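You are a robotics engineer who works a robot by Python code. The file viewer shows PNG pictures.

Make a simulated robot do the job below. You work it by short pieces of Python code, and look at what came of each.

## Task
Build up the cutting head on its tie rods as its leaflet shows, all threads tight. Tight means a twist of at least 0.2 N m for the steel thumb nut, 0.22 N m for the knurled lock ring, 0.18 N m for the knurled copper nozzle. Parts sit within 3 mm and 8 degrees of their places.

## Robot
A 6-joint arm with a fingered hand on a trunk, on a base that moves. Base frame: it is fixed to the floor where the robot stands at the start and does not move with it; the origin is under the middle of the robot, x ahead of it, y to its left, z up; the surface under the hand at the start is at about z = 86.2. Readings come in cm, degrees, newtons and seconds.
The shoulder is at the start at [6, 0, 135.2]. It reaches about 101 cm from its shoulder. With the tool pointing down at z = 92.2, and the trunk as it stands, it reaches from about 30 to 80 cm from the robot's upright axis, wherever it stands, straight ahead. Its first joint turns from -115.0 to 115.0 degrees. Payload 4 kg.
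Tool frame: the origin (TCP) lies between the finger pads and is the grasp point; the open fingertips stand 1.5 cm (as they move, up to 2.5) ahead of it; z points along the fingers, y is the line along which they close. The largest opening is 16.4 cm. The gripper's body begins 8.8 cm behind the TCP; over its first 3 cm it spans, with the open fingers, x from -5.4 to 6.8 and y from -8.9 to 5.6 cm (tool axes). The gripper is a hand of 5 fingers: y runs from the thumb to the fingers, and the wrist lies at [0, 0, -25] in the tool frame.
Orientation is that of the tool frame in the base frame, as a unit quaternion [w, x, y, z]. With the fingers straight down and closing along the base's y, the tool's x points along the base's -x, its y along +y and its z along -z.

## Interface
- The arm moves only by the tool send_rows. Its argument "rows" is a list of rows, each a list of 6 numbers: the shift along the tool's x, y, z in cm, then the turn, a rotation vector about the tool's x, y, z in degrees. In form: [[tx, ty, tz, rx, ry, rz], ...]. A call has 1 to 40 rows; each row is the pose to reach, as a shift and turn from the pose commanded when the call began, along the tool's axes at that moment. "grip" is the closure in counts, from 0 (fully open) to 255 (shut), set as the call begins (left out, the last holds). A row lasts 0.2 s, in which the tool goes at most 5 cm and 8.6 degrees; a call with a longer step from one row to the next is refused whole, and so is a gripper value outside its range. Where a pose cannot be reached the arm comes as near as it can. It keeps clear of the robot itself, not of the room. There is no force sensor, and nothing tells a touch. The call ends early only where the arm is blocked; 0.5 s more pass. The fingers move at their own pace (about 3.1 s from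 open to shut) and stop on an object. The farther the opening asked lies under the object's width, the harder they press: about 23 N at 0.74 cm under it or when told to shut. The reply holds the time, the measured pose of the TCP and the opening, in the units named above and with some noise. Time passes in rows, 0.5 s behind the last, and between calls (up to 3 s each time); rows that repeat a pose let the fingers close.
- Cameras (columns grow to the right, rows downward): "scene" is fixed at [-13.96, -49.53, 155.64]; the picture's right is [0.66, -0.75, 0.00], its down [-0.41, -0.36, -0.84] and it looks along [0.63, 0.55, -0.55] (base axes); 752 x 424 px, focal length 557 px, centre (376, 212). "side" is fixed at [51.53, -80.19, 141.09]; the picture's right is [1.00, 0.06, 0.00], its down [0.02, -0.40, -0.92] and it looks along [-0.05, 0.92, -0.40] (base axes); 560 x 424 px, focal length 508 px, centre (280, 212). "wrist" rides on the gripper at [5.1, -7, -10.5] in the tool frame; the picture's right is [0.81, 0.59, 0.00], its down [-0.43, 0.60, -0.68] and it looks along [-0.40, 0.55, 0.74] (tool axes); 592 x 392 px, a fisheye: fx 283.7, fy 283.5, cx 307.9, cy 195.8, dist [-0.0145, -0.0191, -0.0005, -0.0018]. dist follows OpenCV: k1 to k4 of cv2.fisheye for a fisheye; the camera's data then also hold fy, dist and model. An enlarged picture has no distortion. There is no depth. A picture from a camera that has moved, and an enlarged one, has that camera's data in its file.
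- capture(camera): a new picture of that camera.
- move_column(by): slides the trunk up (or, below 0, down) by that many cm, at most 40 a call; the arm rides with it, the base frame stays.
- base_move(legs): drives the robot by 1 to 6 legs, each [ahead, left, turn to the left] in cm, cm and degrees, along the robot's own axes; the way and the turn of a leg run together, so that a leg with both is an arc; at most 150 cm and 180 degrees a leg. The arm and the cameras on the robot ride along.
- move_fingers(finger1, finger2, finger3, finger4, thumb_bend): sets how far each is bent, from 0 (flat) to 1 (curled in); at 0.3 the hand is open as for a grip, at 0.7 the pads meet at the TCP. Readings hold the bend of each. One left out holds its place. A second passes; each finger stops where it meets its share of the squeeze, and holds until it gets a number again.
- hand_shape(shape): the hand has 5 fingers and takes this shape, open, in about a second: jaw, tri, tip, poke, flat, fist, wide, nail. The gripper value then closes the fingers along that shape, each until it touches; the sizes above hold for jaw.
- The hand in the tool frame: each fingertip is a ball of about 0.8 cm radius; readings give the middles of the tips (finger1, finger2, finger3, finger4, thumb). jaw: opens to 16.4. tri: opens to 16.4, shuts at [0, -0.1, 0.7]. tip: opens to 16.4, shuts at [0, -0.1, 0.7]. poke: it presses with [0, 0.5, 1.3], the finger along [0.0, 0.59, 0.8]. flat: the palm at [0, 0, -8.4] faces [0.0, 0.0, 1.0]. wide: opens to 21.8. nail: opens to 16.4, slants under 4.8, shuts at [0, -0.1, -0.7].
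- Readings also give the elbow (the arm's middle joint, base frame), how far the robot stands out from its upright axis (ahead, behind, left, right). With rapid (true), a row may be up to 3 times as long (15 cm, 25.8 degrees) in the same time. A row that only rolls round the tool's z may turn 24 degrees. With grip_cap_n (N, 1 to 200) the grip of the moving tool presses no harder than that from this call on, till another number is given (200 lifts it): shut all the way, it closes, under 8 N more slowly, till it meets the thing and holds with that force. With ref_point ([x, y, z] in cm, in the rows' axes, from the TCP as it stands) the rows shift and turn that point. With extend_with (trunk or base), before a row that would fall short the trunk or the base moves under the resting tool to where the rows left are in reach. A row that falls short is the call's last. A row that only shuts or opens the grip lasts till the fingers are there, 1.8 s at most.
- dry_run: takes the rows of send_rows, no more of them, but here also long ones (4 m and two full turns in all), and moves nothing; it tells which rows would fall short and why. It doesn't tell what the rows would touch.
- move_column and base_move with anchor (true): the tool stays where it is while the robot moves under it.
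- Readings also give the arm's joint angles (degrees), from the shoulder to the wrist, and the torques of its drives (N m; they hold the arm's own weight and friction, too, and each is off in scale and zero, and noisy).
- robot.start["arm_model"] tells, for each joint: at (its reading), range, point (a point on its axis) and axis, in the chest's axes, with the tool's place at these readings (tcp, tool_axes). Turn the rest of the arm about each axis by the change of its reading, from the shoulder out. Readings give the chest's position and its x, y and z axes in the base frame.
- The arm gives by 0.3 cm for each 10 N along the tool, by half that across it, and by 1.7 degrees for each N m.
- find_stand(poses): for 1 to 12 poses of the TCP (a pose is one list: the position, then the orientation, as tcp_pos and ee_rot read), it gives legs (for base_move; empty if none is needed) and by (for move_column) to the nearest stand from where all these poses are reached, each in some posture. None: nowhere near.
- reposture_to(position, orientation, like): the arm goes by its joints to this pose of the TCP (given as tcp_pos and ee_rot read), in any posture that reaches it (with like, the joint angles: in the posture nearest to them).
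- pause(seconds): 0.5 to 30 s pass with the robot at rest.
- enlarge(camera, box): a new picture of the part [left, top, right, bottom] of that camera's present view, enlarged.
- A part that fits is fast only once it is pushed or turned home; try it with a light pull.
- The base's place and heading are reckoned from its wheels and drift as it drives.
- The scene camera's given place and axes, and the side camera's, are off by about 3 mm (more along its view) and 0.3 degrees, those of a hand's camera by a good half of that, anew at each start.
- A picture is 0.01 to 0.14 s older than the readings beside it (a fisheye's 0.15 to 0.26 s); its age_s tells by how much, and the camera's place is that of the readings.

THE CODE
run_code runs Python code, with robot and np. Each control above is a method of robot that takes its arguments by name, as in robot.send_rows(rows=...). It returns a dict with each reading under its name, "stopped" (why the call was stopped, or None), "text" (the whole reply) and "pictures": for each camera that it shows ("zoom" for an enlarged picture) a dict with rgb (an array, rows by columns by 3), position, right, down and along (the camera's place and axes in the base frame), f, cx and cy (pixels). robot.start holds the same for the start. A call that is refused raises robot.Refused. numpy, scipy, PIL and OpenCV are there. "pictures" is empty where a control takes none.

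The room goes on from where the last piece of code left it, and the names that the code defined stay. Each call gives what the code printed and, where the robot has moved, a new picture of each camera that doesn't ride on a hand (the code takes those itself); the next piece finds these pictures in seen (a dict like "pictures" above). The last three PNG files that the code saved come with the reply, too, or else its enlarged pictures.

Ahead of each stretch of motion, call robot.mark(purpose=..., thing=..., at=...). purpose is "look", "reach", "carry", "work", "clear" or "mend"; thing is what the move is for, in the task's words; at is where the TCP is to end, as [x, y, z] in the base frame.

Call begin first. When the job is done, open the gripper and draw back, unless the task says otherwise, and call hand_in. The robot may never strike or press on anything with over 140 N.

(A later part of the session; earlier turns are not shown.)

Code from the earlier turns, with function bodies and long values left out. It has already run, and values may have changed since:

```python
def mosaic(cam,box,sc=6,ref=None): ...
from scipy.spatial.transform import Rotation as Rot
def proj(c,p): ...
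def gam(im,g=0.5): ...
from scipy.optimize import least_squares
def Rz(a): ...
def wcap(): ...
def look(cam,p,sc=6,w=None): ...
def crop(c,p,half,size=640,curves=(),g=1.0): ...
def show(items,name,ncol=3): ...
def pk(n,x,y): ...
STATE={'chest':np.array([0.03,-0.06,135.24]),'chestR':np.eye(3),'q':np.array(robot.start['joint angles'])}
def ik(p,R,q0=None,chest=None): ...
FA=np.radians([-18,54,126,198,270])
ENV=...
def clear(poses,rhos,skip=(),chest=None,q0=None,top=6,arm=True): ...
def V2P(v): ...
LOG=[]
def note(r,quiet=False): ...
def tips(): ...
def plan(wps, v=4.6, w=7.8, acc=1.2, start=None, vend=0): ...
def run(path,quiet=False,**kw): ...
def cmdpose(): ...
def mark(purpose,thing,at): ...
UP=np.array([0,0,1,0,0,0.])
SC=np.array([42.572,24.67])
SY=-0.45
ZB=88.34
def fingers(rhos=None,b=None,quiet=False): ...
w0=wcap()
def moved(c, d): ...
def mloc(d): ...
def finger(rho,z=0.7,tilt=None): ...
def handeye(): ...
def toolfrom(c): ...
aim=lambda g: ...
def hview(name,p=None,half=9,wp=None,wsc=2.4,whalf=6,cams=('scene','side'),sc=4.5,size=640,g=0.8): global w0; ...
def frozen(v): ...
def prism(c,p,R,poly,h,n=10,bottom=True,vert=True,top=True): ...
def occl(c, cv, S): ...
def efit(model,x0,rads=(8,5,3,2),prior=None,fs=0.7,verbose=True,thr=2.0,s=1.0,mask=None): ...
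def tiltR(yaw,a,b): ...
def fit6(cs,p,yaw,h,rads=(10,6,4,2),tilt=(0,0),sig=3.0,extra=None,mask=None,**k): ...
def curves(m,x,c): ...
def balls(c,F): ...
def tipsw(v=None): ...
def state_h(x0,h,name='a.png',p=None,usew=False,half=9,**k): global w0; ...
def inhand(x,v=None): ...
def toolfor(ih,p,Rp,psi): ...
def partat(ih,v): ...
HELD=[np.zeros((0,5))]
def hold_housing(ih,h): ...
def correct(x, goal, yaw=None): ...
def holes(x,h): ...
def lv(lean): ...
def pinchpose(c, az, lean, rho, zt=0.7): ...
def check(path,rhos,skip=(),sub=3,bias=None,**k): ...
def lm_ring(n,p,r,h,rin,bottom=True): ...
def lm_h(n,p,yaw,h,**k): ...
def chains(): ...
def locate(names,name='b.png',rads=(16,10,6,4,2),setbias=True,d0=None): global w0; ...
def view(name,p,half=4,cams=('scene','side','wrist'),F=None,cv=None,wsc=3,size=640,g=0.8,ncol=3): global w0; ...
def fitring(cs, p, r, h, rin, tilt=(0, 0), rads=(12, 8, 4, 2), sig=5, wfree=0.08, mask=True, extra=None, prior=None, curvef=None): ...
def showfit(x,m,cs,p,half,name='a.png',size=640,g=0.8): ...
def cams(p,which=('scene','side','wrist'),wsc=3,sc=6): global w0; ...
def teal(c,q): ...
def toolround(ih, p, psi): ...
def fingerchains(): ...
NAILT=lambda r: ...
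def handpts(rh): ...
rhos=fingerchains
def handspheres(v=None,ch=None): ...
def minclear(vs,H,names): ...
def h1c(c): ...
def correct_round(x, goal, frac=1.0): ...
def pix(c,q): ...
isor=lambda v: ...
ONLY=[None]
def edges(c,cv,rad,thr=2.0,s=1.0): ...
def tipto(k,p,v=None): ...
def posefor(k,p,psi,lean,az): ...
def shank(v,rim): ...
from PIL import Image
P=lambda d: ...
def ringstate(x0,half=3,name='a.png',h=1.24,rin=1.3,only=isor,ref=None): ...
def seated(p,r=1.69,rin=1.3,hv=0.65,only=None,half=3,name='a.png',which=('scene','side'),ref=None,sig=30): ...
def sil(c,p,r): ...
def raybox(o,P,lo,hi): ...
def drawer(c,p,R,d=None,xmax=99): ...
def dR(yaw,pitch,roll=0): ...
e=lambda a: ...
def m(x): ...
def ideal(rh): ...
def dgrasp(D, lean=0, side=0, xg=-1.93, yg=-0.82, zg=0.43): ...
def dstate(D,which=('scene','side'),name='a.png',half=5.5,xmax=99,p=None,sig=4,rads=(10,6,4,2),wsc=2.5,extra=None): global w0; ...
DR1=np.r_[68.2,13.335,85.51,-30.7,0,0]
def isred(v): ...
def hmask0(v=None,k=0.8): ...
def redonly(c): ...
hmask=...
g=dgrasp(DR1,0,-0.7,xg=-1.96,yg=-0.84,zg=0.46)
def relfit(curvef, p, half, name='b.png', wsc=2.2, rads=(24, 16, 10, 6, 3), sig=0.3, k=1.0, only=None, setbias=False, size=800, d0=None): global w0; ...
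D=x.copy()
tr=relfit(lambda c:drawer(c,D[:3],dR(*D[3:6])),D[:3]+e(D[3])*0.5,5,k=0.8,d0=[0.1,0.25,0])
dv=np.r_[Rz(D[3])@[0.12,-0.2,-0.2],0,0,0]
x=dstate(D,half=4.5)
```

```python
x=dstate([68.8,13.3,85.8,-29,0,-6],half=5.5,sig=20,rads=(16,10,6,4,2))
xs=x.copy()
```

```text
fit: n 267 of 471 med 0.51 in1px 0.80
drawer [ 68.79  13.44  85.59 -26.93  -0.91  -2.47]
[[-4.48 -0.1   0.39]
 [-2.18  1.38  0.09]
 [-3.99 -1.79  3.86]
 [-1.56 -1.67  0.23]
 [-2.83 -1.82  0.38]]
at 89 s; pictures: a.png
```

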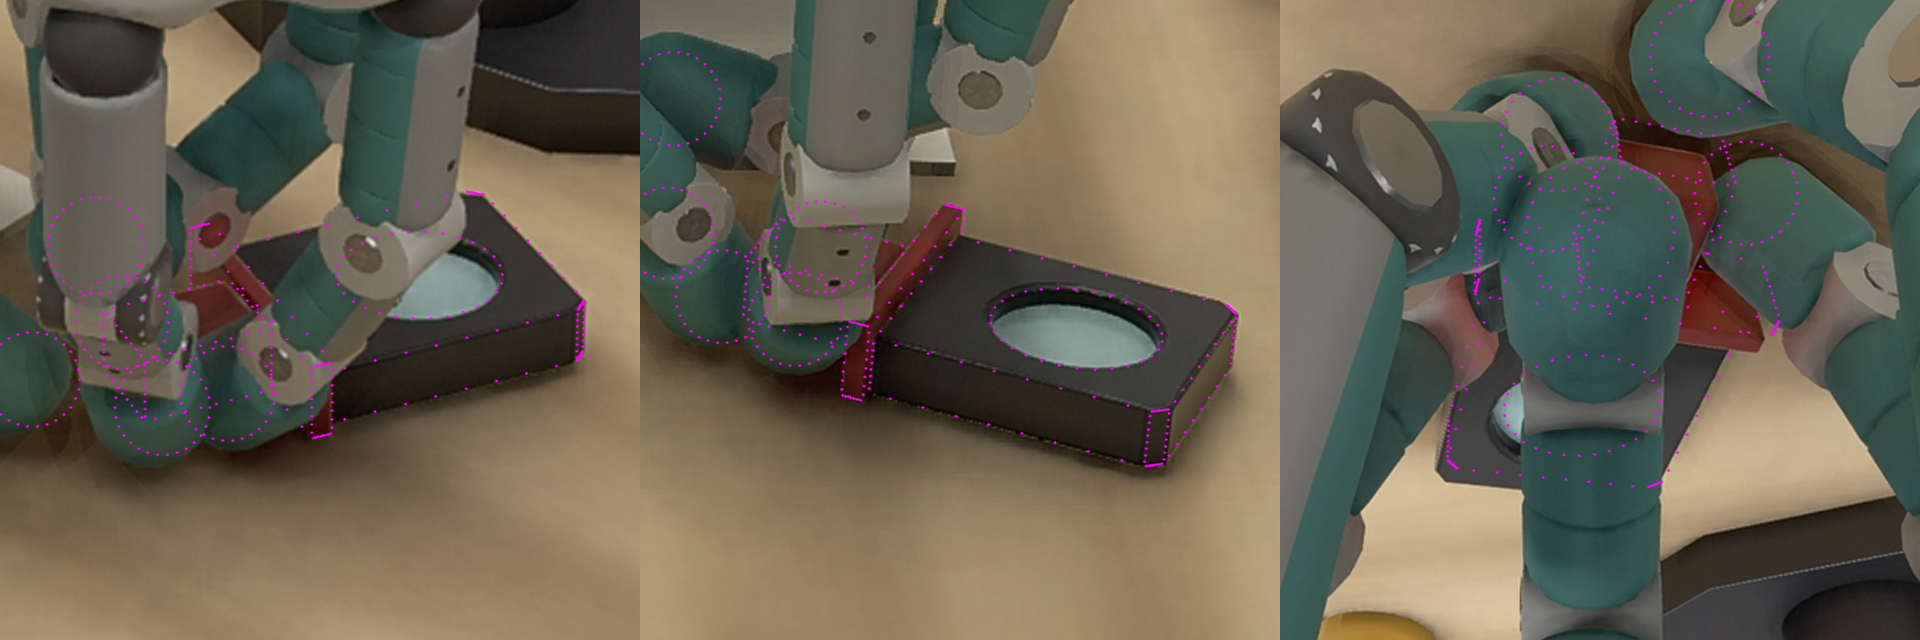

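```python
up=STATE['cmd']+[0,-0.6,3.0,0,0,0]
mark('carry','drawer',up)
r=run(plan([(STATE['cmd']+UP*1.2,0.5,0.6),(up,0,1.0)],acc=0.4)); print(tips())
x=dstate(xs+[0,-0.6,2.8,0,1,0],half=5.5,sig=20,rads=(20,14,10,6,4,2))
```

```text
t 90.2 stopped None | meas [ 65.93  12.67  89.53 -66.84   0.35  -0.32] off [-0.12  0.05 -0.02 -0.14 -0.06  0.25] | w 0.8 bend [0.62, 0.6, 0.91, 0.69, 0.7]
   q [-11.7, 51.6, 0.0, 84.3, 0.6, 43.7, -11.9] tq [-0.47, -25.19, 0.58, -5.05, 0.13, 0.0, 0.0]
[[  2.43   2.34   1.83   0.98   0.78]
 [-14.78  53.52 -54.57 174.75 -92.2 ]
 [  0.7    1.2   -2.87   0.7    0.7 ]]
  fit: n 91 of 441 med 0.72 in1px 0.64
drawer [ 68.73  13.46  87.7  -14.89  -5.47   3.83]
[[-4.06  0.35  1.58]
 [-1.56  1.11  0.81]
 [-3.61 -1.    5.21]
 [-1.44 -1.82  1.46]
 [-2.71 -1.62  1.57]]
at 90 s; pictures: scene, side, a.png
```

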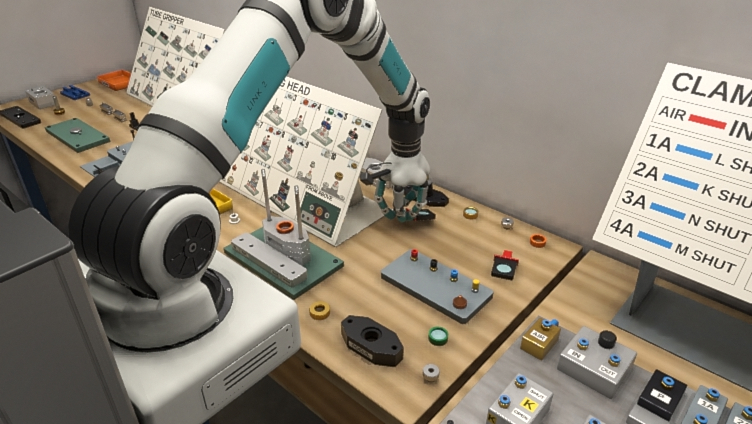

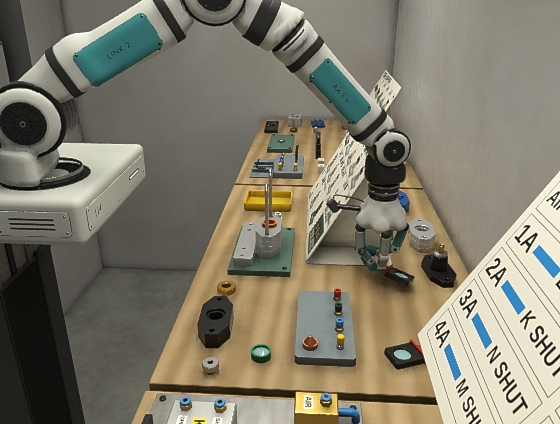

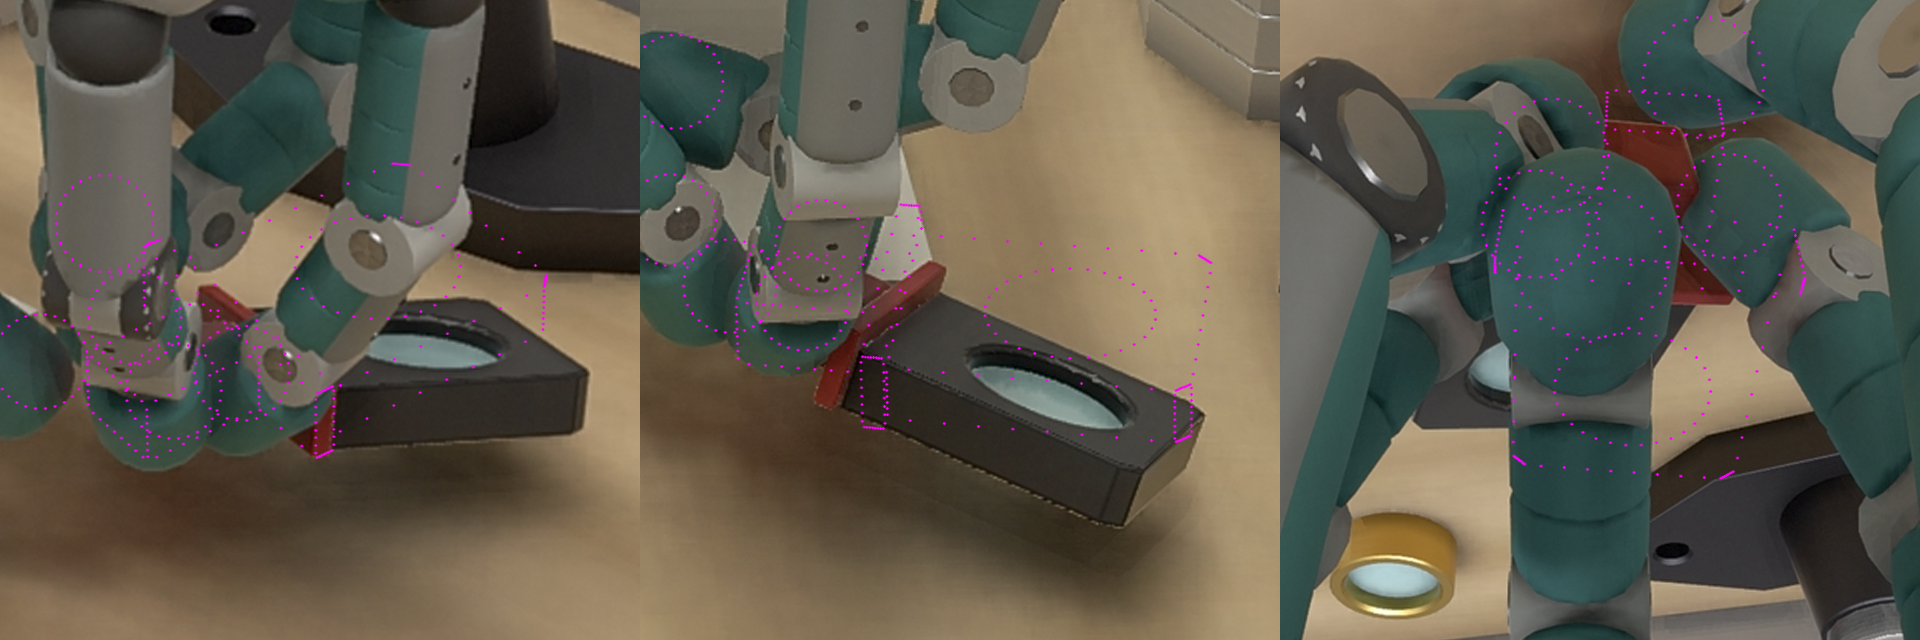

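```python
def dinit(pts):
    # pts: (local point, image name, x, y) -> pose by least squares
    def res(x):
        R=dR(*x[3:6]); out=[]
        for q,n,u,v in pts:
            c,uu,vv=pk(n,u,v); out+=list(proj(c,x[:3]+R@np.array(q,float))-[uu,vv])
        return np.array(out)
    return res
res=dinit([((2.83,0,0.5),'a',1052,385),((4.78,-2.17,0.5),'a',1122,465),((4.78,-2.17,-0.5),'a',1102,520),((5.03,1.92,0.5),'a',1203,412),((0,2.49,0.9),'a',945,268),((-0.38,-2.49,-0.5),'a',815,402),((5.03,-1.92,0.5),'a',586,372),((5.03,-1.92,-0.5),'a',582,428),((0,-2.49,-0.5),'a',333,450)])
s=least_squares(res,[68.5,13,87.7,-27,12,-8]); print(s.x,abs(s.fun).max())
x=dstate(s.x,half=5.5,sig=20,rads=(8,6,4,2)); print(robot.capture(camera='side')['clock'])
```

```text
[ 68.33  12.58  87.76 -26.78   9.29 -12.33] 2.017645007119256
  fit: n 276 of 468 med 0.64 in1px 0.77
drawer [ 68.36  12.58  87.73 -27.31   9.16 -12.88]
[[-4.36  0.04  0.53]
 [-2.04  1.45  0.73]
 [-4.42 -2.24  3.68]
 [-1.32 -1.48  0.65]
 [-2.59 -1.54  0.43]]
Traceback (most recent call last):
  File "code107", line 11, in <module>
    x=dstate(s.x,half=5.5,sig=20,rads=(8,6,4,2)); print(robot.capture(camera='side')['clock'])
                                                        ~~~~~~~~~~~~~~~~~~~~~~~~~~~~^^^^^^^^^
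KeyError: 'clock'
at 90 s; pictures: a.png
```

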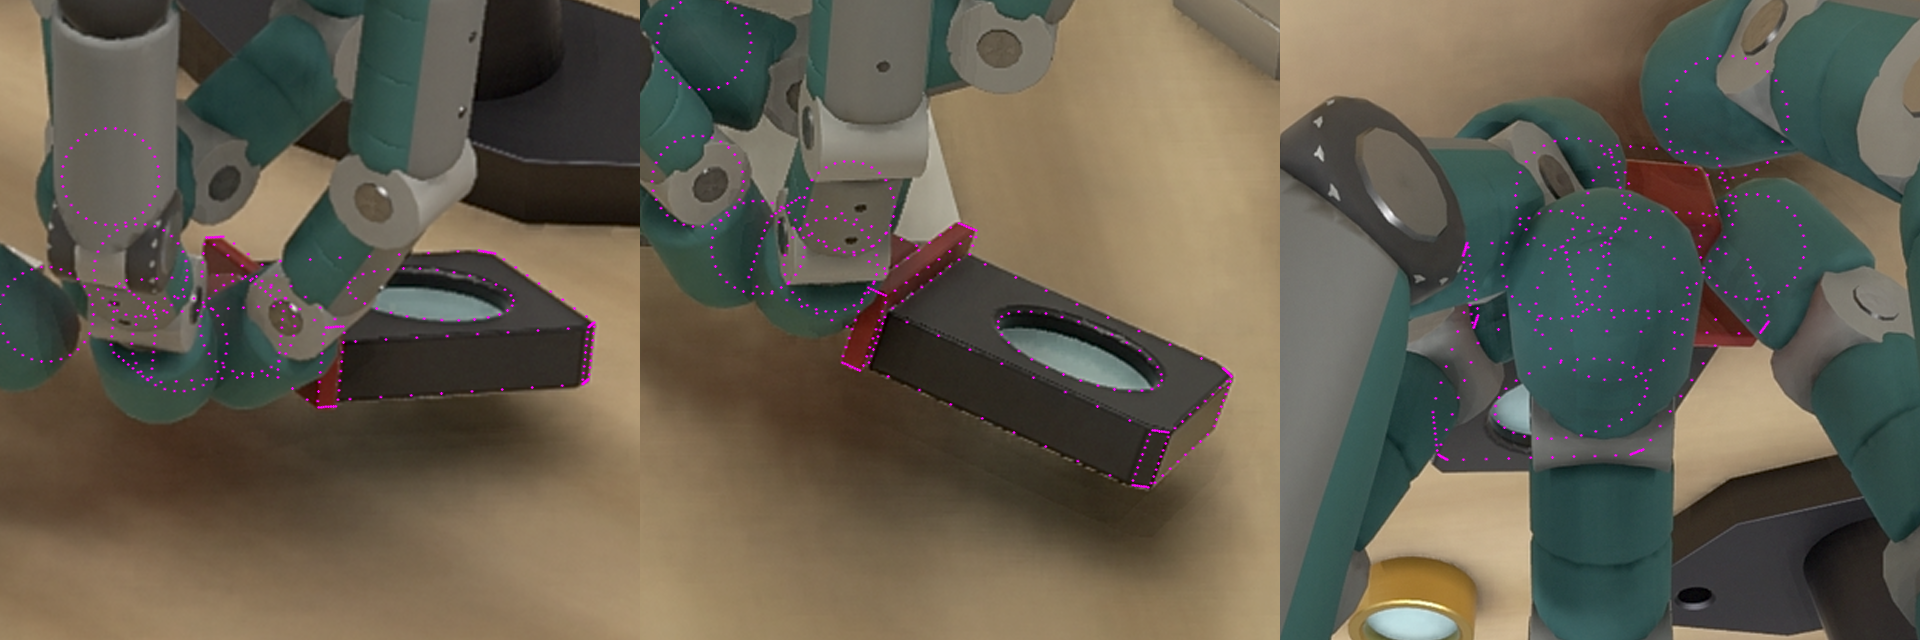

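```python
def dinh(x,v=None):
    p,R=V2P(STATE['cmd']+STATE['bias'] if v is None else v); return R.T@(np.array(x[:3])-p),R.T@dR(*x[3:6])
def dtool(ih,D):
    D=np.r_[D,0,0][:6]; return toolfor(ih,D[:3],dR(*D[3:6]),STATE['cmd'][3])
def dat(ih,v):
    p,R=V2P(v); a=Rot.from_matrix(R@ih[1]).as_euler('ZXY',degrees=True); return np.r_[p+R@ih[0],a[0],a[2],a[1]]
def hold_drawer(ih):
    P=np.array([[a,b,c] for a in (0,2.5,5.03) for b in (-2.17,0,2.17) for c in (-0.52,0.52)]+[[a,b,c] for a in (-0.38,0) for b in (-2.5,2.5) for c in (-0.52,0.9)])
    HELD[0]=np.c_[P@ih[1].T+ih[0],np.zeros(len(P)),np.full(len(P),9)]
ih=dinh(x); print(dat(ih,STATE['cmd']+STATE['bias']),x); hold_drawer(ih); ENV.pop('drawer1',None)
ZS=ZB+1.66
pre=dtool(ih,[SC[0]-2.8-5.03-0.8,SC[1]+0.07,ZS,SY]); print(pre)
m1=dtool(ih,[57,9.5,89.0,-18]); m2=dtool(ih,[44,8.5,90.5,-8]); m3=dtool(ih,[33.2,11.5,90.6,-2]); m4=pre+[-0.6,-2.5,0.3,0,0,0]
path=plan([(aim(m1),5),(aim(m2),5),(aim(m3),5),(aim(m4),1.5,2.5),(aim(pre),0,1.2)],v=3.6,acc=0.8)
check(path,rhos(),top=8)
fin=dtool(ih,[SC[0]-2.8,SC[1]+0.07,ZS,SY]); HH=HELD[0]; HELD[0]=np.zeros((0,5)); clear([V2P(pre*(1-t)+fin*t) for t in np.linspace(0,1,6)],rhos(),q0=np.array([-40,22,0,140,30,10,-40.])); HELD[0]=HH
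```

```text
[ 68.36  12.58  87.73 -27.31   9.16 -12.88] [ 68.36  12.58  87.73 -27.31   9.16 -12.88]
[ 31.68  23.65  91.32 -38.75   1.37 -16.3 ]
 rows 19 | would fall short: row 11, 12, 13, 14, 15, 16, 17, 18, 19 (row 11: joint 3 at its end (1 is at the shoulder); short by 2.8 cm and 2.0 degrees; the last pose is in reach with the trunk moved by 5.0 cm; with extend_with the robot looks for a place from which the rows are in reach)
 clear: [(0.8, 'stack', 'held', 57), (0.92, 'table', 'held', 0), (1.13, 'manifold', 'held', 57), (1.5, 'leaflet', 'palm', 10), (1.83, 'redf', 'held', 21), (2.06, 'holder', 'held', 19), (2.26, 'ring1', 'held', 57), (2.49, 'chest', 'cam', 42)]
 q end [ -39.   20.    0.  148.  128.    6. -139.] min [ -39.   15.    0.   84.    1.    6. -149.] max [ -5.  52.   0. 157. 129.  44. -12.] ik err 0.00
 clear: [(-0.12, 'stack', 'f4', 5), (0.26, 'rod1', 'palm', 5), (1.28, 'manifold', 'thumb', 4), (1.78, 'ring1', 'f4', 5), (3.28, 'plate', 'thumb', 3), (4.36, 'rod2', 'f2', 5)]
 q end [-33.  23.   0. 140.  80.   7. -97.] min [ -39.   20.    0.  140.   80.    6. -139.] max [-33.  23.   0. 148. 128.   7. -97.] ik err 0.00
at 90 s; pictures: scene, side
```

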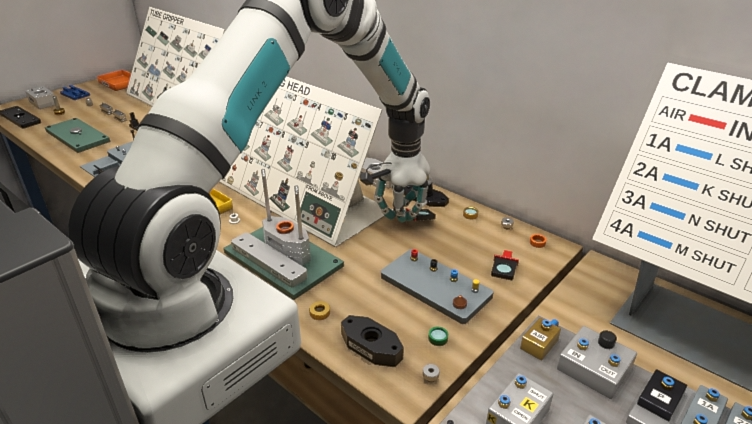

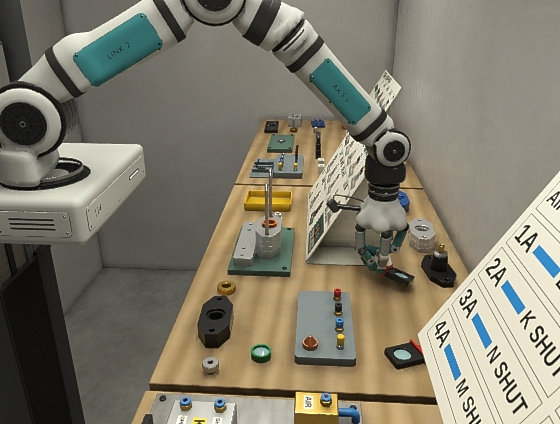

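```python
def post(v,chest,q0=None):
    p,R=V2P(v); a=-np.degrees(np.arctan2(p[1]-chest[1],p[0]-chest[0]-6))
    out=[]
    for q5 in (0,90,-90):
        q,er=ik(p,R,[a,30,0,120,q5,20,-v[3]-90-a-q5] if q0 is None else q0,chest)
        if er<0.01: return q
    return q*np.nan
ch=STATE['chest']
for d in ([0,0,0],[0,0,6],[0,0,13],[0,0,20],[-5,0,0],[-10,0,0],[-10,0,-3],[-5,10,0],[-5,20,0],[-8,20,0],[0,20,13],[5,20,20]):
    print(d,post(pre,ch+d).round(0),post(fin,ch+d).round(0))
```

```text
[0, 0, 0] [ -39.   20.    0.  148.  128.    6. -139.] [-33.  23.   0. 140.  80.   7. -97.]
[0, 0, 6] [-39.  33.   0. 145. -19. -14.   7.] [ -33.   35.    0.  137.  139.   10. -157.]
[0, 0, 13] [-39.  48.   0. 139. -12. -23.  -0.] [ -33.   48.    0.  132.  157.   17. -175.]
[0, 0, 20] [-39.  61.   0. 131. -10. -29.  -3.] [-33.  61.   0. 125. -18. -22.  -1.]
[-5, 0, 0] [ -33.   23.    0.  142.   86.    6. -103.] [-28.  27.   0. 133.  54.   9. -75.]
[-10, 0, 0] [-29.  26.   0. 134.  57.   9. -78.] [-25.  30.   0. 125.  40.  13. -64.]
[-10, 0, -3] [-29.  21.   0. 135.  39.  12. -60.] [-25.  26.   0. 126.  31.  16. -56.]
[-5, 10, 0] [ -16.   20.    0.  148.   94.   11. -129.] [ -13.   24.    0.  139.   67.   12. -103.]
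[-5, 20, 0] [   5.   19.    0.  150.   79.   15. -134.] [   4.   23.    0.  140.   62.   16. -115.]
[-8, 20, 0] [   5.   21.    0.  145.   69.   15. -124.] [   4.   26.    0.  135.   54.   18. -107.]
[0, 20, 13] [   6.   49.    0.  147.  147.   28. -207.] [   5.   48.    0.  139.  136.   21. -193.]
[5, 20, 20] [   8.   67.    0.  143.  157.   40. -220.] [   6.   63.    0.  137.  152.   32. -212.]
at 90 s; pictures: none, as the robot has not moved
```

```python
mark('carry','drawer',STATE['cmd'])
r=robot.move_column(by=15,anchor=True); note(r); print(STATE['chest'],tips())
c2=cmdpose(); print('cmd',STATE['cmd'],c2)
x1=dstate(x,half=5.5,sig=20,rads=(10,6,4,2))
```

```text
t 93.2 stopped None | meas [ 65.99  12.71  89.45 -66.84   0.35  -0.32] off [-0.06  0.09 -0.1  -0.14 -0.06  0.25] | w 0.8 bend [0.62, 0.59, 0.91, 0.69, 0.7]
   q [-11.7, 70.2, 0.0, 74.6, 0.7, 34.8, -12.0] tq [-0.01, -27.5, 0.39, -4.06, 0.18, -0.04, -0.02]
[  0.28   0.26 137.04] [[  2.43   2.38   1.83   0.98   0.78]
 [-14.78  52.7  -54.57 174.75 -92.2 ]
 [  0.7    1.49  -2.87   0.7    0.7 ]]
cmd [ 66.05  12.62  89.55 -66.7    0.41  -0.57] [ 66.04  12.69  89.54 -66.72   0.44  -0.58]
  fit: n 140 of 469 med 0.58 in1px 0.70
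drawer [ 68.41  12.54  87.73 -29.6    9.34  -8.66]
[[-4.43 -0.03  0.48]
 [-2.13  1.53  0.31]
 [-4.47 -2.06  3.8 ]
 [-1.35 -1.45  0.75]
 [-2.61 -1.57  0.52]]
at 93 s; pictures: scene, side, a.png
```

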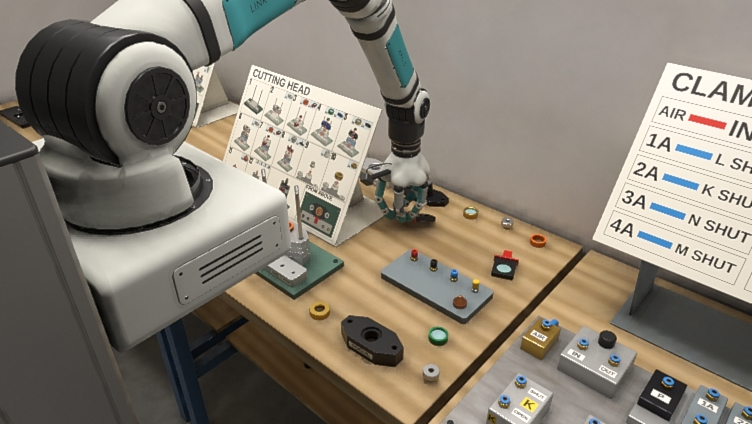

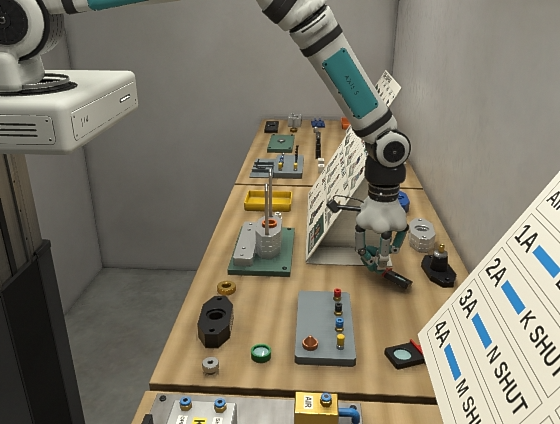

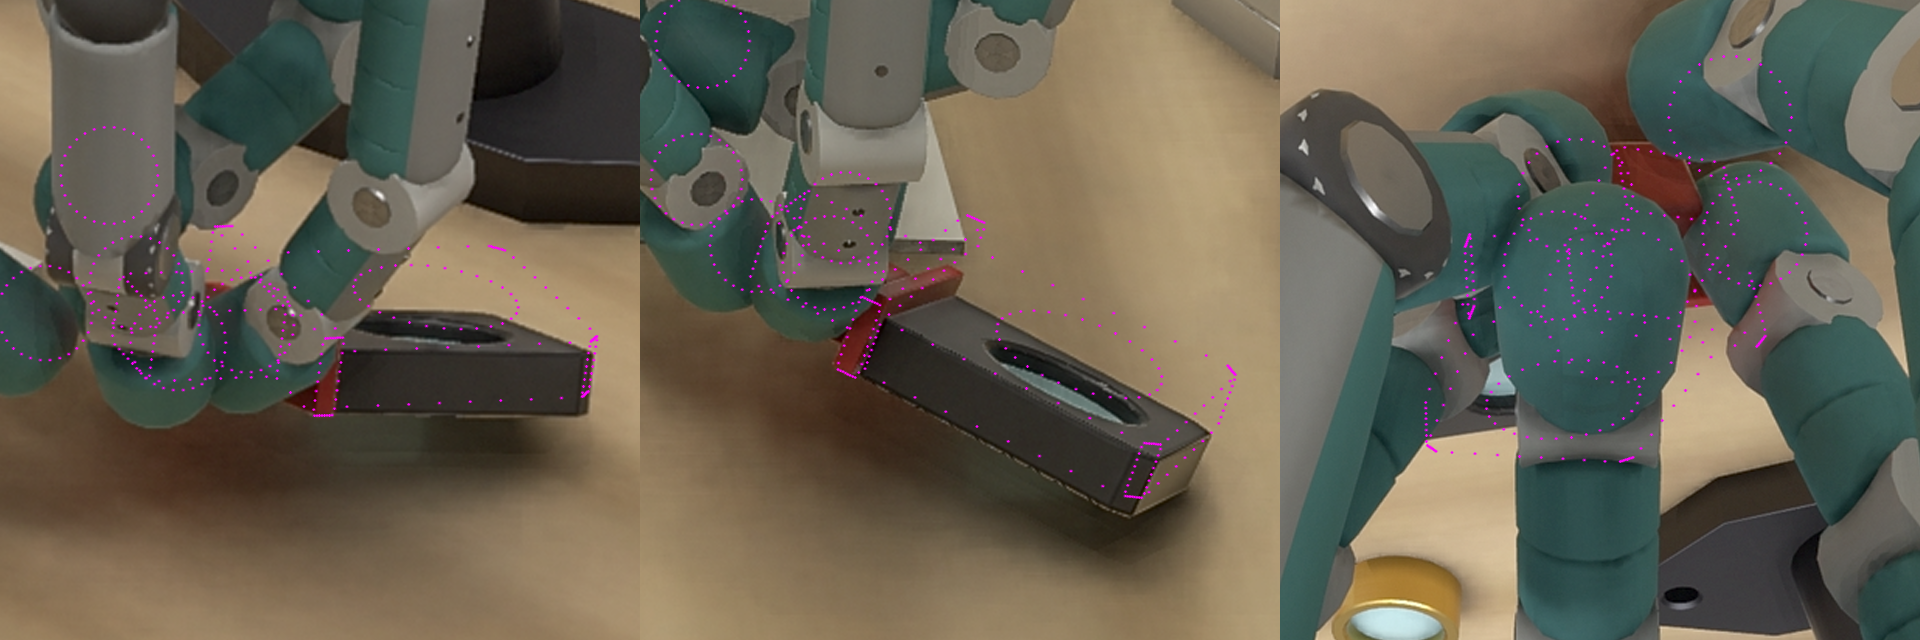

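```python
res=dinit([((2.83,0,0.5),'a',1063,383),((4.78,-2.17,0.5),'a',1133,452),((4.78,-2.17,-0.5),'a',1112,505),((5.03,1.92,0.5),'a',1210,432),((0,2.49,0.9),'a',962,272),((-0.38,-2.49,-0.5),'a',835,368),((5.03,-1.92,0.5),'a',592,352),((5.03,-1.92,-0.5),'a',586,412),((0,-2.49,-0.5),'a',333,413)])
s=least_squares(res,[68.5,13,87.7,-27,12,-8]); print(s.x,abs(s.fun).max())
x=dstate(s.x,half=5.5,sig=20,rads=(8,6,4,2))
ih=dinh(x); hold_drawer(ih)
dn=dtool(ih,[68.3,10.8,85.75,-22,2,-4]); print(dn, tipsw(dn)[:,2]-85.04)
clear([V2P(dn)],rhos())
```

```text
[ 68.17  12.45  87.29 -26.73  12.61 -20.69] 2.60892432804377
  fit: n 271 of 463 med 0.62 in1px 0.73
drawer [ 68.25  12.47  87.29 -26.54  13.51 -21.53]
[[-4.44 -0.11  0.67]
 [-2.14  1.42  0.99]
 [-4.67 -2.85  3.44]
 [-1.38 -1.6   0.79]
 [-2.63 -1.65  0.47]]
[ 65.69  10.52  87.36 -59.51   2.58 -21.24] [1.54 1.68 4.5  1.65 1.38]
 clear: [(-0.13, 'table', 'held', 0), (2.65, 'holder', 'thumb', 0), (3.84, 'redf', 'thumb', 0), (4.69, 'cap', 'held', 0), (4.9, 'leaflet', 'palm', 0), (5.58, 'foot', 'f2', 0)]
 q end [ -5.  68.   0.  91.  75.  12. -98.] min [ -5.  68.   0.  91.  75.  12. -98.] max [ -5.  68.   0.  91.  75.  12. -98.] ik err 0.00
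at 93 s; pictures: a.png
```

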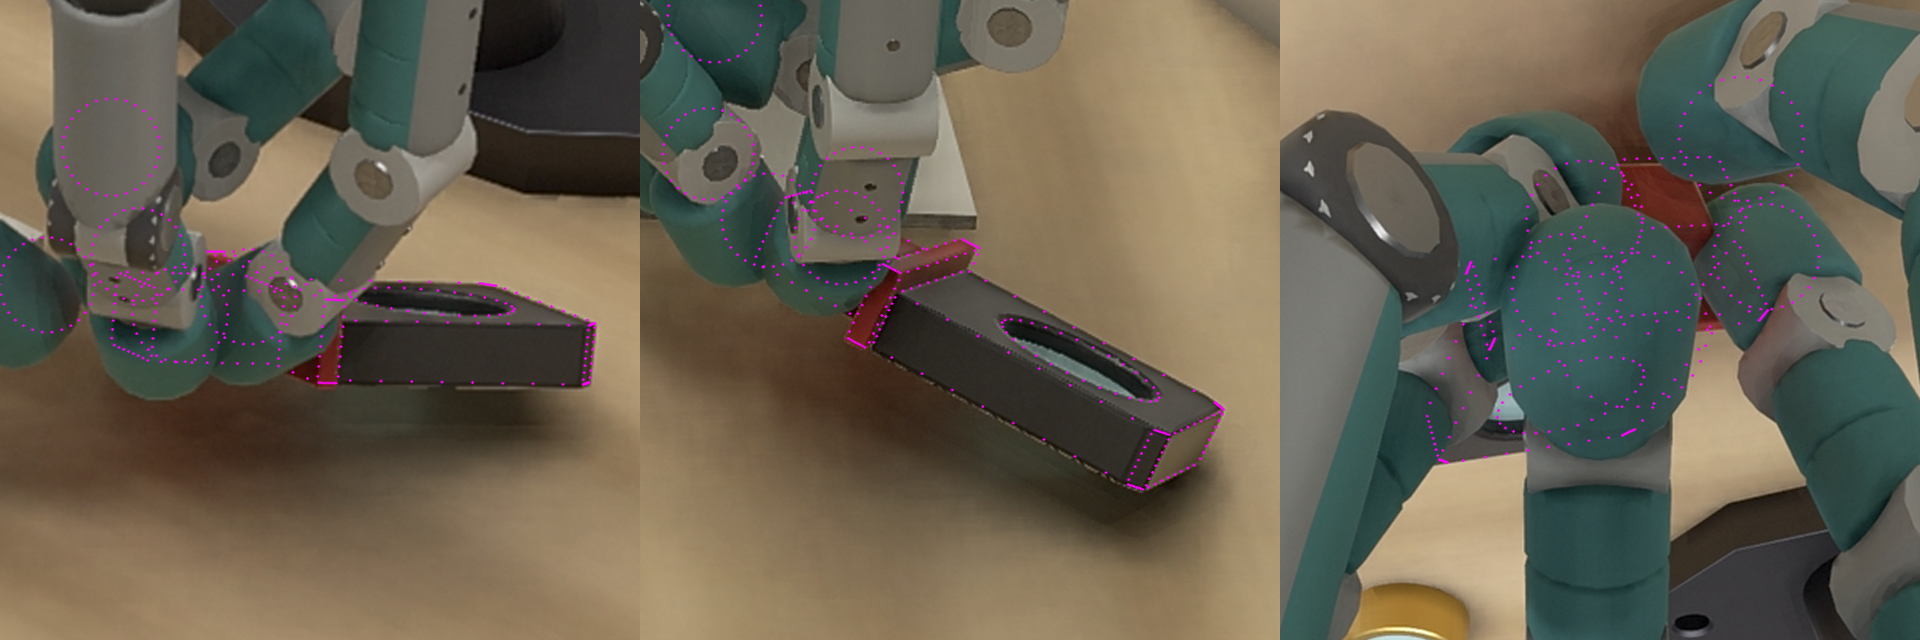

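```python
dn=dtool(ih,[68.15,12.35,85.62,-26.5,3,-8]); print(dn, tipsw(dn)[:,2]-85.04)
path=plan([(aim(dn),0,2.5)],acc=0.8); check(path,rhos())
mark('mend','drawer',dn)
r=run(path)
r=fingers([3.3,3.6,None,1.7,1.9])
HELD[0]=np.zeros((0,5))
x=dstate([68.2,12.35,85.52,-26.5,0,0],half=5.5,sig=5,rads=(16,10,6,4,2))
```

```text
[ 65.6   12.37  87.35 -63.9    0.91 -17.46] [1.49 1.48 4.62 1.65 1.41]
 rows 7 | every row is in reach
 clear: [(-0.5, 'table', 'held', 21), (2.25, 'leaflet', 'palm', 0), (3.89, 'foot', 'f2', 21), (4.12, 'cap', 'held', 16), (4.34, 'holder', 'thumb', 21), (5.77, 'redf', 'palm', 21)]
 q end [ -9.  68.   0.  89.  42.   9. -58.] min [-12.  68.   0.  74.   1.   9. -58.] max [ -9.  70.   0.  89.  42.  35. -12.] ik err 0.00
t 95.0 stopped None | meas [ 65.51  12.18  87.14 -63.78   0.48 -17.32] off [ 0.11  0.06 -0.16  0.12 -0.44  0.14] | w 0.8 bend [0.62, 0.58, 0.91, 0.69, 0.7]
   q [-9.1, 67.6, 0.0, 89.5, 42.0, 8.5, -58.0] tq [-0.12, -25.43, 0.29, -3.1, 0.29, -0.19, 0.05]
t 96.2 stopped None | meas [ 65.51  12.21  87.14 -63.78   0.48 -17.32] off [ 0.11  0.09 -0.16  0.12 -0.44  0.14] | w 1.92 bend [0.57, 0.52, 0.91, 0.65, 0.64]
   q [-9.2, 67.6, 0.0, 89.5, 41.7, 8.5, -57.6] tq [-0.19, -25.38, 0.1, -3.35, 0.25, -0.1, 0.03]
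[[   3.47    3.93    1.83    1.88    1.96]
 [ -16.56   52.87  -54.57 -162.34  -89.71]
 [   0.64    1.67   -2.87    0.75    0.76]]
  fit: n 255 of 473 med 0.50 in1px 0.78
drawer [ 68.19  12.15  85.5  -26.26  -0.12   0.04]
[[-5.53  0.49  1.01]
 [-2.18  3.27  1.24]
 [-4.61 -2.13  4.17]
 [-1.2  -2.28  0.94]
 [-3.44 -2.23  0.55]]
at 96 s; pictures: scene, side, a.png
```

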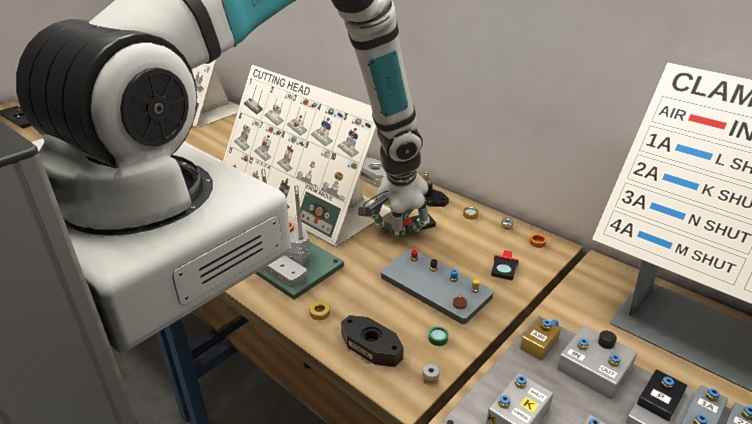

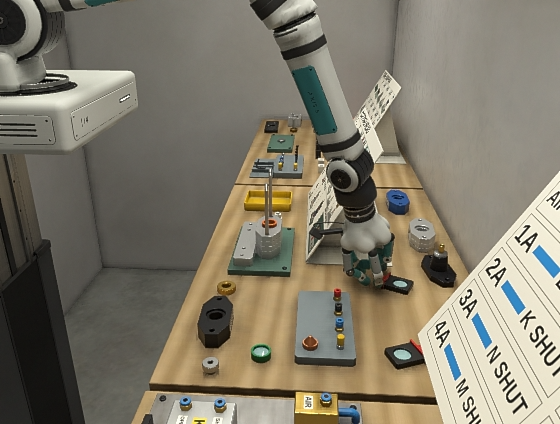

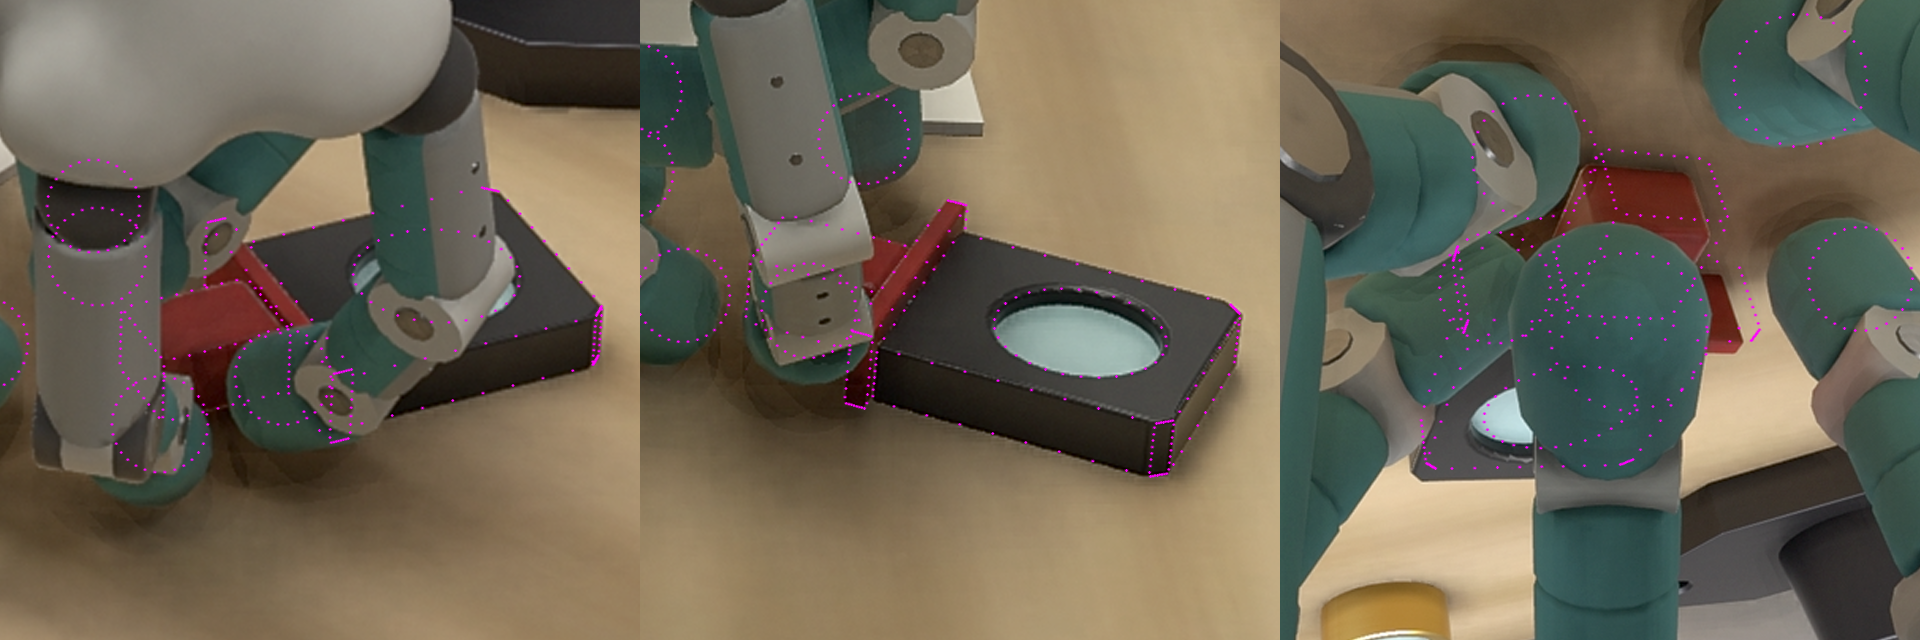

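```python
for c,mm,r in LOG:
    f=np.array(r['fingertips']); ee=np.c_[np.cos(FA),np.sin(FA)]; rho=(f[:,:2]*ee).sum(1); lat=f[:,1]*ee[:,0]-f[:,0]*ee[:,1]
    print('%5.1f'%r['clock'],r['shape'][:4],'rho',' '.join('%5.2f'%a for a in rho),'| z',' '.join('%5.2f'%a for a in f[:,2]),'| lat',' '.join('%5.2f'%a for a in lat),'| b',r['bend'])
print(STATE['r']['text'])
```

```text
-0.02 | b [0.61, 0.32, 0.35, 0.31, 0.61]
 11.8 fing rho  1.24  7.09  6.59  8.07  0.91 | z  0.83  0.75  0.63  0.73  0.98 | lat  0.06  0.04 -0.04 -0.33 -0.01 | b [0.67, 0.4, 0.42, 0.34, 0.7]
 13.1 fing rho  2.37  8.17  7.27  8.68  2.60 | z  0.58  0.70  0.82  0.68  0.84 | lat  0.01  0.02 -0.01 -0.20  0.01 | b [0.62, 0.34, 0.38, 0.32, 0.63]
 15.6 fing rho  2.37  8.17  7.37  8.62  2.40 | z  0.58  0.70  0.71  0.64  0.77 | lat  0.01  0.02 -0.04 -0.12 -0.02 | b [0.62, 0.34, 0.38, 0.32, 0.62]
 16.8 fing rho  2.37  6.86  7.37  7.22  2.40 | z  0.58  0.56  0.71  0.74  0.77 | lat  0.01  0.07 -0.04 -0.05 -0.02 | b [0.62, 0.4, 0.38, 0.39, 0.62]
 17.7 fing rho  2.37  6.65  7.37  6.84  2.40 | z  0.58  0.56  0.71  0.70  0.77 | lat  0.01  0.02 -0.04  0.13 -0.02 | b [0.62, 0.41, 0.38, 0.4, 0.62]
 19.4 fing rho  2.37  6.57  7.37  6.91  2.40 | z  0.58  0.70  0.71  0.72  0.77 | lat  0.01 -0.07 -0.04  0.21 -0.02 | b [0.62, 0.42, 0.38, 0.4, 0.62]
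 20.7 fing rho  1.68  6.73  7.37  6.80  1.63 | z  0.78  0.72  0.71  0.78  0.75 | lat  0.01 -0.30 -0.04  0.11  0.07 | b [0.66, 0.41, 0.38, 0.41, 0.66]
 25.3 fing rho  1.40  6.68  7.37  6.96  1.34 | z  0.50  0.63  0.71  0.64  0.62 | lat  0.23  0.09 -0.04  0.19 -0.08 | b [0.68, 0.41, 0.38, 0.4, 0.67]
 26.2 fing rho  1.40  6.68  7.37  6.96  1.34 | z  0.50  0.63  0.71  0.64  0.62 | lat  0.23  0.09 -0.04  0.19 -0.08 | b [0.68, 0.41, 0.38, 0.4, 0.67]
 27.7 fing rho  1.26  6.68  7.37  6.96  1.34 | z  0.55  0.63  0.71  0.64  0.62 | lat  0.16  0.09 -0.04  0.19 -0.08 | b [0.68, 0.41, 0.38, 0.4, 0.67]
 30.5 fing rho  1.26  6.68  7.37  6.96  1.34 | z  0.55  0.63  0.71  0.64  0.62 | lat  0.16  0.09 -0.04  0.19 -0.08 | b [0.68, 0.41, 0.38, 0.4, 0.67]
 32.3 fing rho  1.19  6.68  7.37  6.96  1.34 | z  0.50  0.63  0.71  0.64  0.62 | lat  0.34  0.09 -0.04  0.19 -0.08 | b [0.68, 0.41, 0.38, 0.4, 0.67]
 33.4 fing rho  2.58  8.19  7.37  8.19  2.61 | z  0.52  0.66  0.71  0.68  0.77 | lat -0.01 -0.03 -0.04  0.06  0.05 | b [0.61, 0.34, 0.38, 0.34, 0.62]
 37.2 fing rho  2.59  8.19  7.37  8.19  2.61 | z  0.71  0.66  0.71  0.68  0.77 | lat -0.01 -0.03 -0.04  0.06  0.05 | b [0.61, 0.34, 0.38, 0.34, 0.62]
 38.5 fing rho -0.48  3.83  7.37  3.74 -2.43 | z -1.11  0.93  0.71  0.88 -3.27 | lat  0.14  0.00 -0.04  0.06 -0.00 | b [0.8, 0.55, 0.38, 0.55, 0.99]
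 40.8 fing rho -1.76  3.48  7.37  3.46 -2.95 | z -2.98  0.53  0.71  0.72 -4.61 | lat  0.02 -0.11 -0.04  0.07 -0.01 | b [0.91, 0.57, 0.38, 0.57, 1.0]
 42.0 fing rho -1.78  1.88  7.37  2.76 -2.95 | z -3.07  0.75  0.71  1.05 -4.61 | lat -0.02 -0.09 -0.04  0.02 -0.01 | b [0.92, 0.64, 0.38, 0.59, 1.0]
 43.8 fing rho -1.78  1.29  7.37  2.80 -3.00 | z -2.88  0.34  0.71  1.22 -4.66 | lat  0.03 -0.79 -0.04  0.70 -0.03 | b [0.91, 0.68, 0.38, 0.58, 1.0]
 47.3 fing rho -1.78  1.29  7.37  2.80 -3.00 | z -2.88  0.34  0.71  1.22 -4.66 | lat  0.03 -0.79 -0.04  0.70 -0.03 | b [0.91, 0.69, 0.38, 0.58, 1.0]
 48.5 fing rho -1.80  3.41  7.37  3.78 -3.07 | z -3.11  0.63  0.71  0.87 -4.52 | lat  0.01 -0.06 -0.04  0.06 -0.00 | b [0.92, 0.58, 0.38, 0.55, 1.0]
 51.0 fing rho -1.81  3.44  7.37  3.48 -3.06 | z -3.05  0.73  0.71  0.64 -4.44 | lat -0.10  0.11 -0.04 -0.01 -0.08 | b [0.92, 0.57, 0.38, 0.57, 1.0]
 51.5 fing rho -1.81  3.44  7.37  3.48 -3.06 | z -3.05  0.73  0.71  0.64 -4.44 | lat -0.10  0.11 -0.04 -0.01 -0.08 | b [0.92, 0.57, 0.38, 0.57, 1.0]
 52.8 fing rho -1.86  2.23  7.37  2.56 -3.09 | z -2.99  0.75  0.71  0.86 -4.60 | lat  0.00 -0.04 -0.04 -0.00 -0.01 | b [0.91, 0.63, 0.38, 0.61, 1.0]
 57.1 fing rho -1.79  2.56  7.37  2.31 -3.11 | z -2.94  0.71  0.71  0.68 -4.70 | lat -0.06  0.38 -0.04  0.15  0.02 | b [0.91, 0.61, 0.38, 0.63, 1.0]
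 58.6 fing rho -1.74  2.45  7.37  2.31 -3.00 | z -2.95  0.66  0.71  0.75 -4.73 | lat  0.01  0.37 -0.04  0.13 -0.06 | b [0.91, 0.62, 0.38, 0.62, 1.0]
 59.6 fing rho -1.74  2.41  7.37  2.33 -3.06 | z -2.95  0.76  0.71  0.78 -4.60 | lat  0.01  0.44 -0.04  0.12  0.05 | b [0.91, 0.62, 0.38, 0.62, 1.0]
 60.5 fing rho -1.74  2.42  7.37  2.74 -3.06 | z -2.95  0.45  0.71  0.61 -4.60 | lat  0.01  0.48 -0.04  0.17  0.05 | b [0.91, 0.63, 0.38, 0.61, 1.0]
 62.1 fing rho -1.77  3.05  7.37  3.00 -3.06 | z -3.06  0.71  0.71  0.71 -4.60 | lat -0.14  0.03 -0.04 -0.02  0.05 | b [0.92, 0.59, 0.38, 0.59, 1.0]
 63.6 fing rho -1.73  3.05  7.37  3.20 -3.13 | z -3.25  0.71  0.71  0.58 -4.74 | lat -0.02  0.03 -0.04  0.05  0.06 | b [0.92, 0.59, 0.38, 0.59, 1.0]
 65.3 fing rho -1.80  3.05  7.37  2.99 -3.04 | z -3.31  0.71  0.71  0.70 -4.58 | lat  0.05  0.03 -0.04 -0.08 -0.03 | b [0.93, 0.59, 0.38, 0.59, 1.0]
 66.3 fing rho -1.75  1.58  7.37  1.59 -3.13 | z -3.10  0.60  0.71  0.60 -4.78 | lat  0.06  0.04 -0.04 -0.01 -0.01 | b [0.92, 0.66, 0.38, 0.66, 1.0]
 68.2 fing rho -1.80  1.39  7.37  1.52 -3.07 | z -2.91  0.75  0.71  0.66 -4.67 | lat -0.03  0.04 -0.04  0.30  0.06 | b [0.91, 0.67, 0.38, 0.67, 1.0]
 69.0 fing rho -1.80  1.39  7.37  1.41 -3.01 | z -2.91  0.75  0.71  0.69 -4.67 | lat -0.03  0.04 -0.04 -0.04 -0.05 | b [0.91, 0.67, 0.38, 0.67, 1.0]
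 71.4 fing rho -1.83  1.39  7.37  1.41 -3.04 | z -2.98  0.75  0.71  0.69 -4.57 | lat -0.04  0.04 -0.04 -0.04 -0.01 | b [0.91, 0.67, 0.38, 0.67, 1.0]
 74.3 fing rho -1.83  1.39  7.37  1.49 -2.97 | z -2.98  0.75  0.71  0.72 -4.65 | lat -0.04  0.04 -0.04  0.01 -0.03 | b [0.91, 0.67, 0.38, 0.67, 1.0]
 75.7 fing rho -1.83  1.39  7.37  1.49 -3.11 | z -2.98  0.75  0.71  0.72 -4.62 | lat -0.04  0.04 -0.04  0.01 -0.07 | b [0.91, 0.67, 0.38, 0.67, 1.0]
 77.2 fing rho -1.83  1.39  7.12  1.49 -3.12 | z -2.98  0.75  0.68  0.72 -4.72 | lat -0.04  0.04 -0.10  0.01 -0.04 | b [0.91, 0.67, 0.39, 0.67, 1.0]
 78.3 fing rho -1.83  1.39  7.11  1.49 -3.14 | z -2.98  0.75  0.72  0.72 -4.65 | lat -0.04  0.04  0.02  0.01 -0.00 | b [0.91, 0.67, 0.39, 0.67, 1.0]
 80.0 fing rho -1.83  1.39  7.48  1.49 -3.09 | z -2.98  0.75  0.65  0.72 -4.69 | lat -0.04  0.04  0.00  0.01  0.06 | b [0.91, 0.67, 0.38, 0.67, 1.0]
 81.3 fing rho  1.73  3.43  3.17  1.49  0.20 | z  0.45  0.69  0.38  0.72 -0.25 | lat  0.08  0.03 -0.01  0.01 -0.02 | b [0.66, 0.57, 0.59, 0.67, 0.73]
 84.8 fing rho  2.63  3.71 -1.83  1.49  1.40 | z  0.75  0.69 -2.87  0.72  0.65 | lat  0.00 -0.04  0.02  0.01  0.03 | b [0.61, 0.56, 0.91, 0.67, 0.67]
 85.7 fing rho  2.43  3.07 -1.83  1.24  1.21 | z  0.70  0.71 -2.87  0.70  0.67 | lat  0.14  0.01  0.02  0.02 -0.02 | b [0.62, 0.59, 0.91, 0.68, 0.68]
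 87.0 fing rho  2.43  3.07 -1.83  1.24  1.21 | z  0.70  0.71 -2.87  0.70  0.67 | lat  0.14  0.01  0.02  0.02 -0.02 | b [0.62, 0.59, 0.91, 0.68, 0.68]
 87.6 fing rho  2.43  3.07 -1.83  1.04  1.21 | z  0.70  0.71 -2.87  0.66  0.67 | lat  0.14  0.01  0.02  0.03 -0.02 | b [0.62, 0.59, 0.91, 0.69, 0.68]
 88.7 fing rho  2.43  2.49 -1.83  0.84  0.88 | z  0.70  1.05 -2.87  0.73  0.59 | lat  0.14 -0.06  0.02 -0.32 -0.01 | b [0.62, 0.61, 0.91, 0.7, 0.7]
 90.2 fing rho  2.43  2.34 -1.83  0.90  0.78 | z  0.70  1.20 -2.87  0.70  0.70 | lat  0.14 -0.02  0.02 -0.39 -0.03 | b [0.62, 0.6, 0.91, 0.69, 0.7]
 93.2 fing rho  2.43  2.38 -1.83  0.90  0.78 | z  0.70  1.49 -2.87  0.70  0.70 | lat  0.14 -0.05  0.02 -0.39 -0.03 | b [0.62, 0.59, 0.91, 0.69, 0.7]
 95.0 fing rho  2.43  2.38 -1.83  0.90  0.78 | z  0.70  1.49 -2.87  0.70  0.70 | lat  0.14 -0.05  0.02 -0.39 -0.03 | b [0.62, 0.58, 0.91, 0.69, 0.7]
 96.2 fing rho  3.47  3.93 -1.83  1.88  1.96 | z  0.64  1.67 -2.87  0.75  0.76 | lat  0.09 -0.08  0.02 -0.01  0.01 | b [0.57, 0.52, 0.91, 0.65, 0.64]
clock: 96.2
tcp_pos: [65.51, 12.21, 87.14]
ee_rot: [0.076, 0.522, 0.839, 0.13]
grip_width: 1.92
shape: fingers
bend: [0.57, 0.52, 0.91, 0.65, 0.64]
fingertips: [[3.33, -0.99, 0.64], [2.37, 3.13, 1.67], [1.06, -1.49, -2.87], [-1.79, -0.57, 0.75], [0.01, -1.96, 0.76]]
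joint angles: [-9.2, 67.6, 0.0, 89.5, 41.7, 8.5, -57.6]
joint torques: [-0.19, -25.38, 0.1, -3.35, 0.25, -0.1, 0.03]
elbow: [39.6, 5.39, 146.63]
trunk travel left (down, up): [-90.0, 9.0]
robot x, y, heading: [-0.26, -0.05, -0.3]
stands out: [69.1, 30.8, 30.8, 30.8]
chest position: [0.26, 0.24, 137.04]
chest axes: [[1.0, 0.0, -0.0021], [0.0, 1.0, -0.0013], [0.0021, 0.0013, 1.0]]
at 96 s; pictures: none, as the robot has not moved
```

```python
import json,glob
fs=sorted(glob.glob('pics/*_side.png')); print(fs[:3])
im=mosaic('side',[290,130,470,300],sc=6)
Image.fromarray(gam(im,0.8)).save('b.png')
Image.open(fs[0]).crop((290,130,470,300)).resize((1080,1020),Image.LANCZOS).save('c.png')
w0=wcap(); Image.fromarray(gam(w0['rgb'],0.7)).resize((1184,784),Image.LANCZOS).save('a.png')
```

```text
['pics/000_side.png', 'pics/001_side.png', 'pics/084_side.png']
at 96 s; pictures: b.png, c.png, a.png
```

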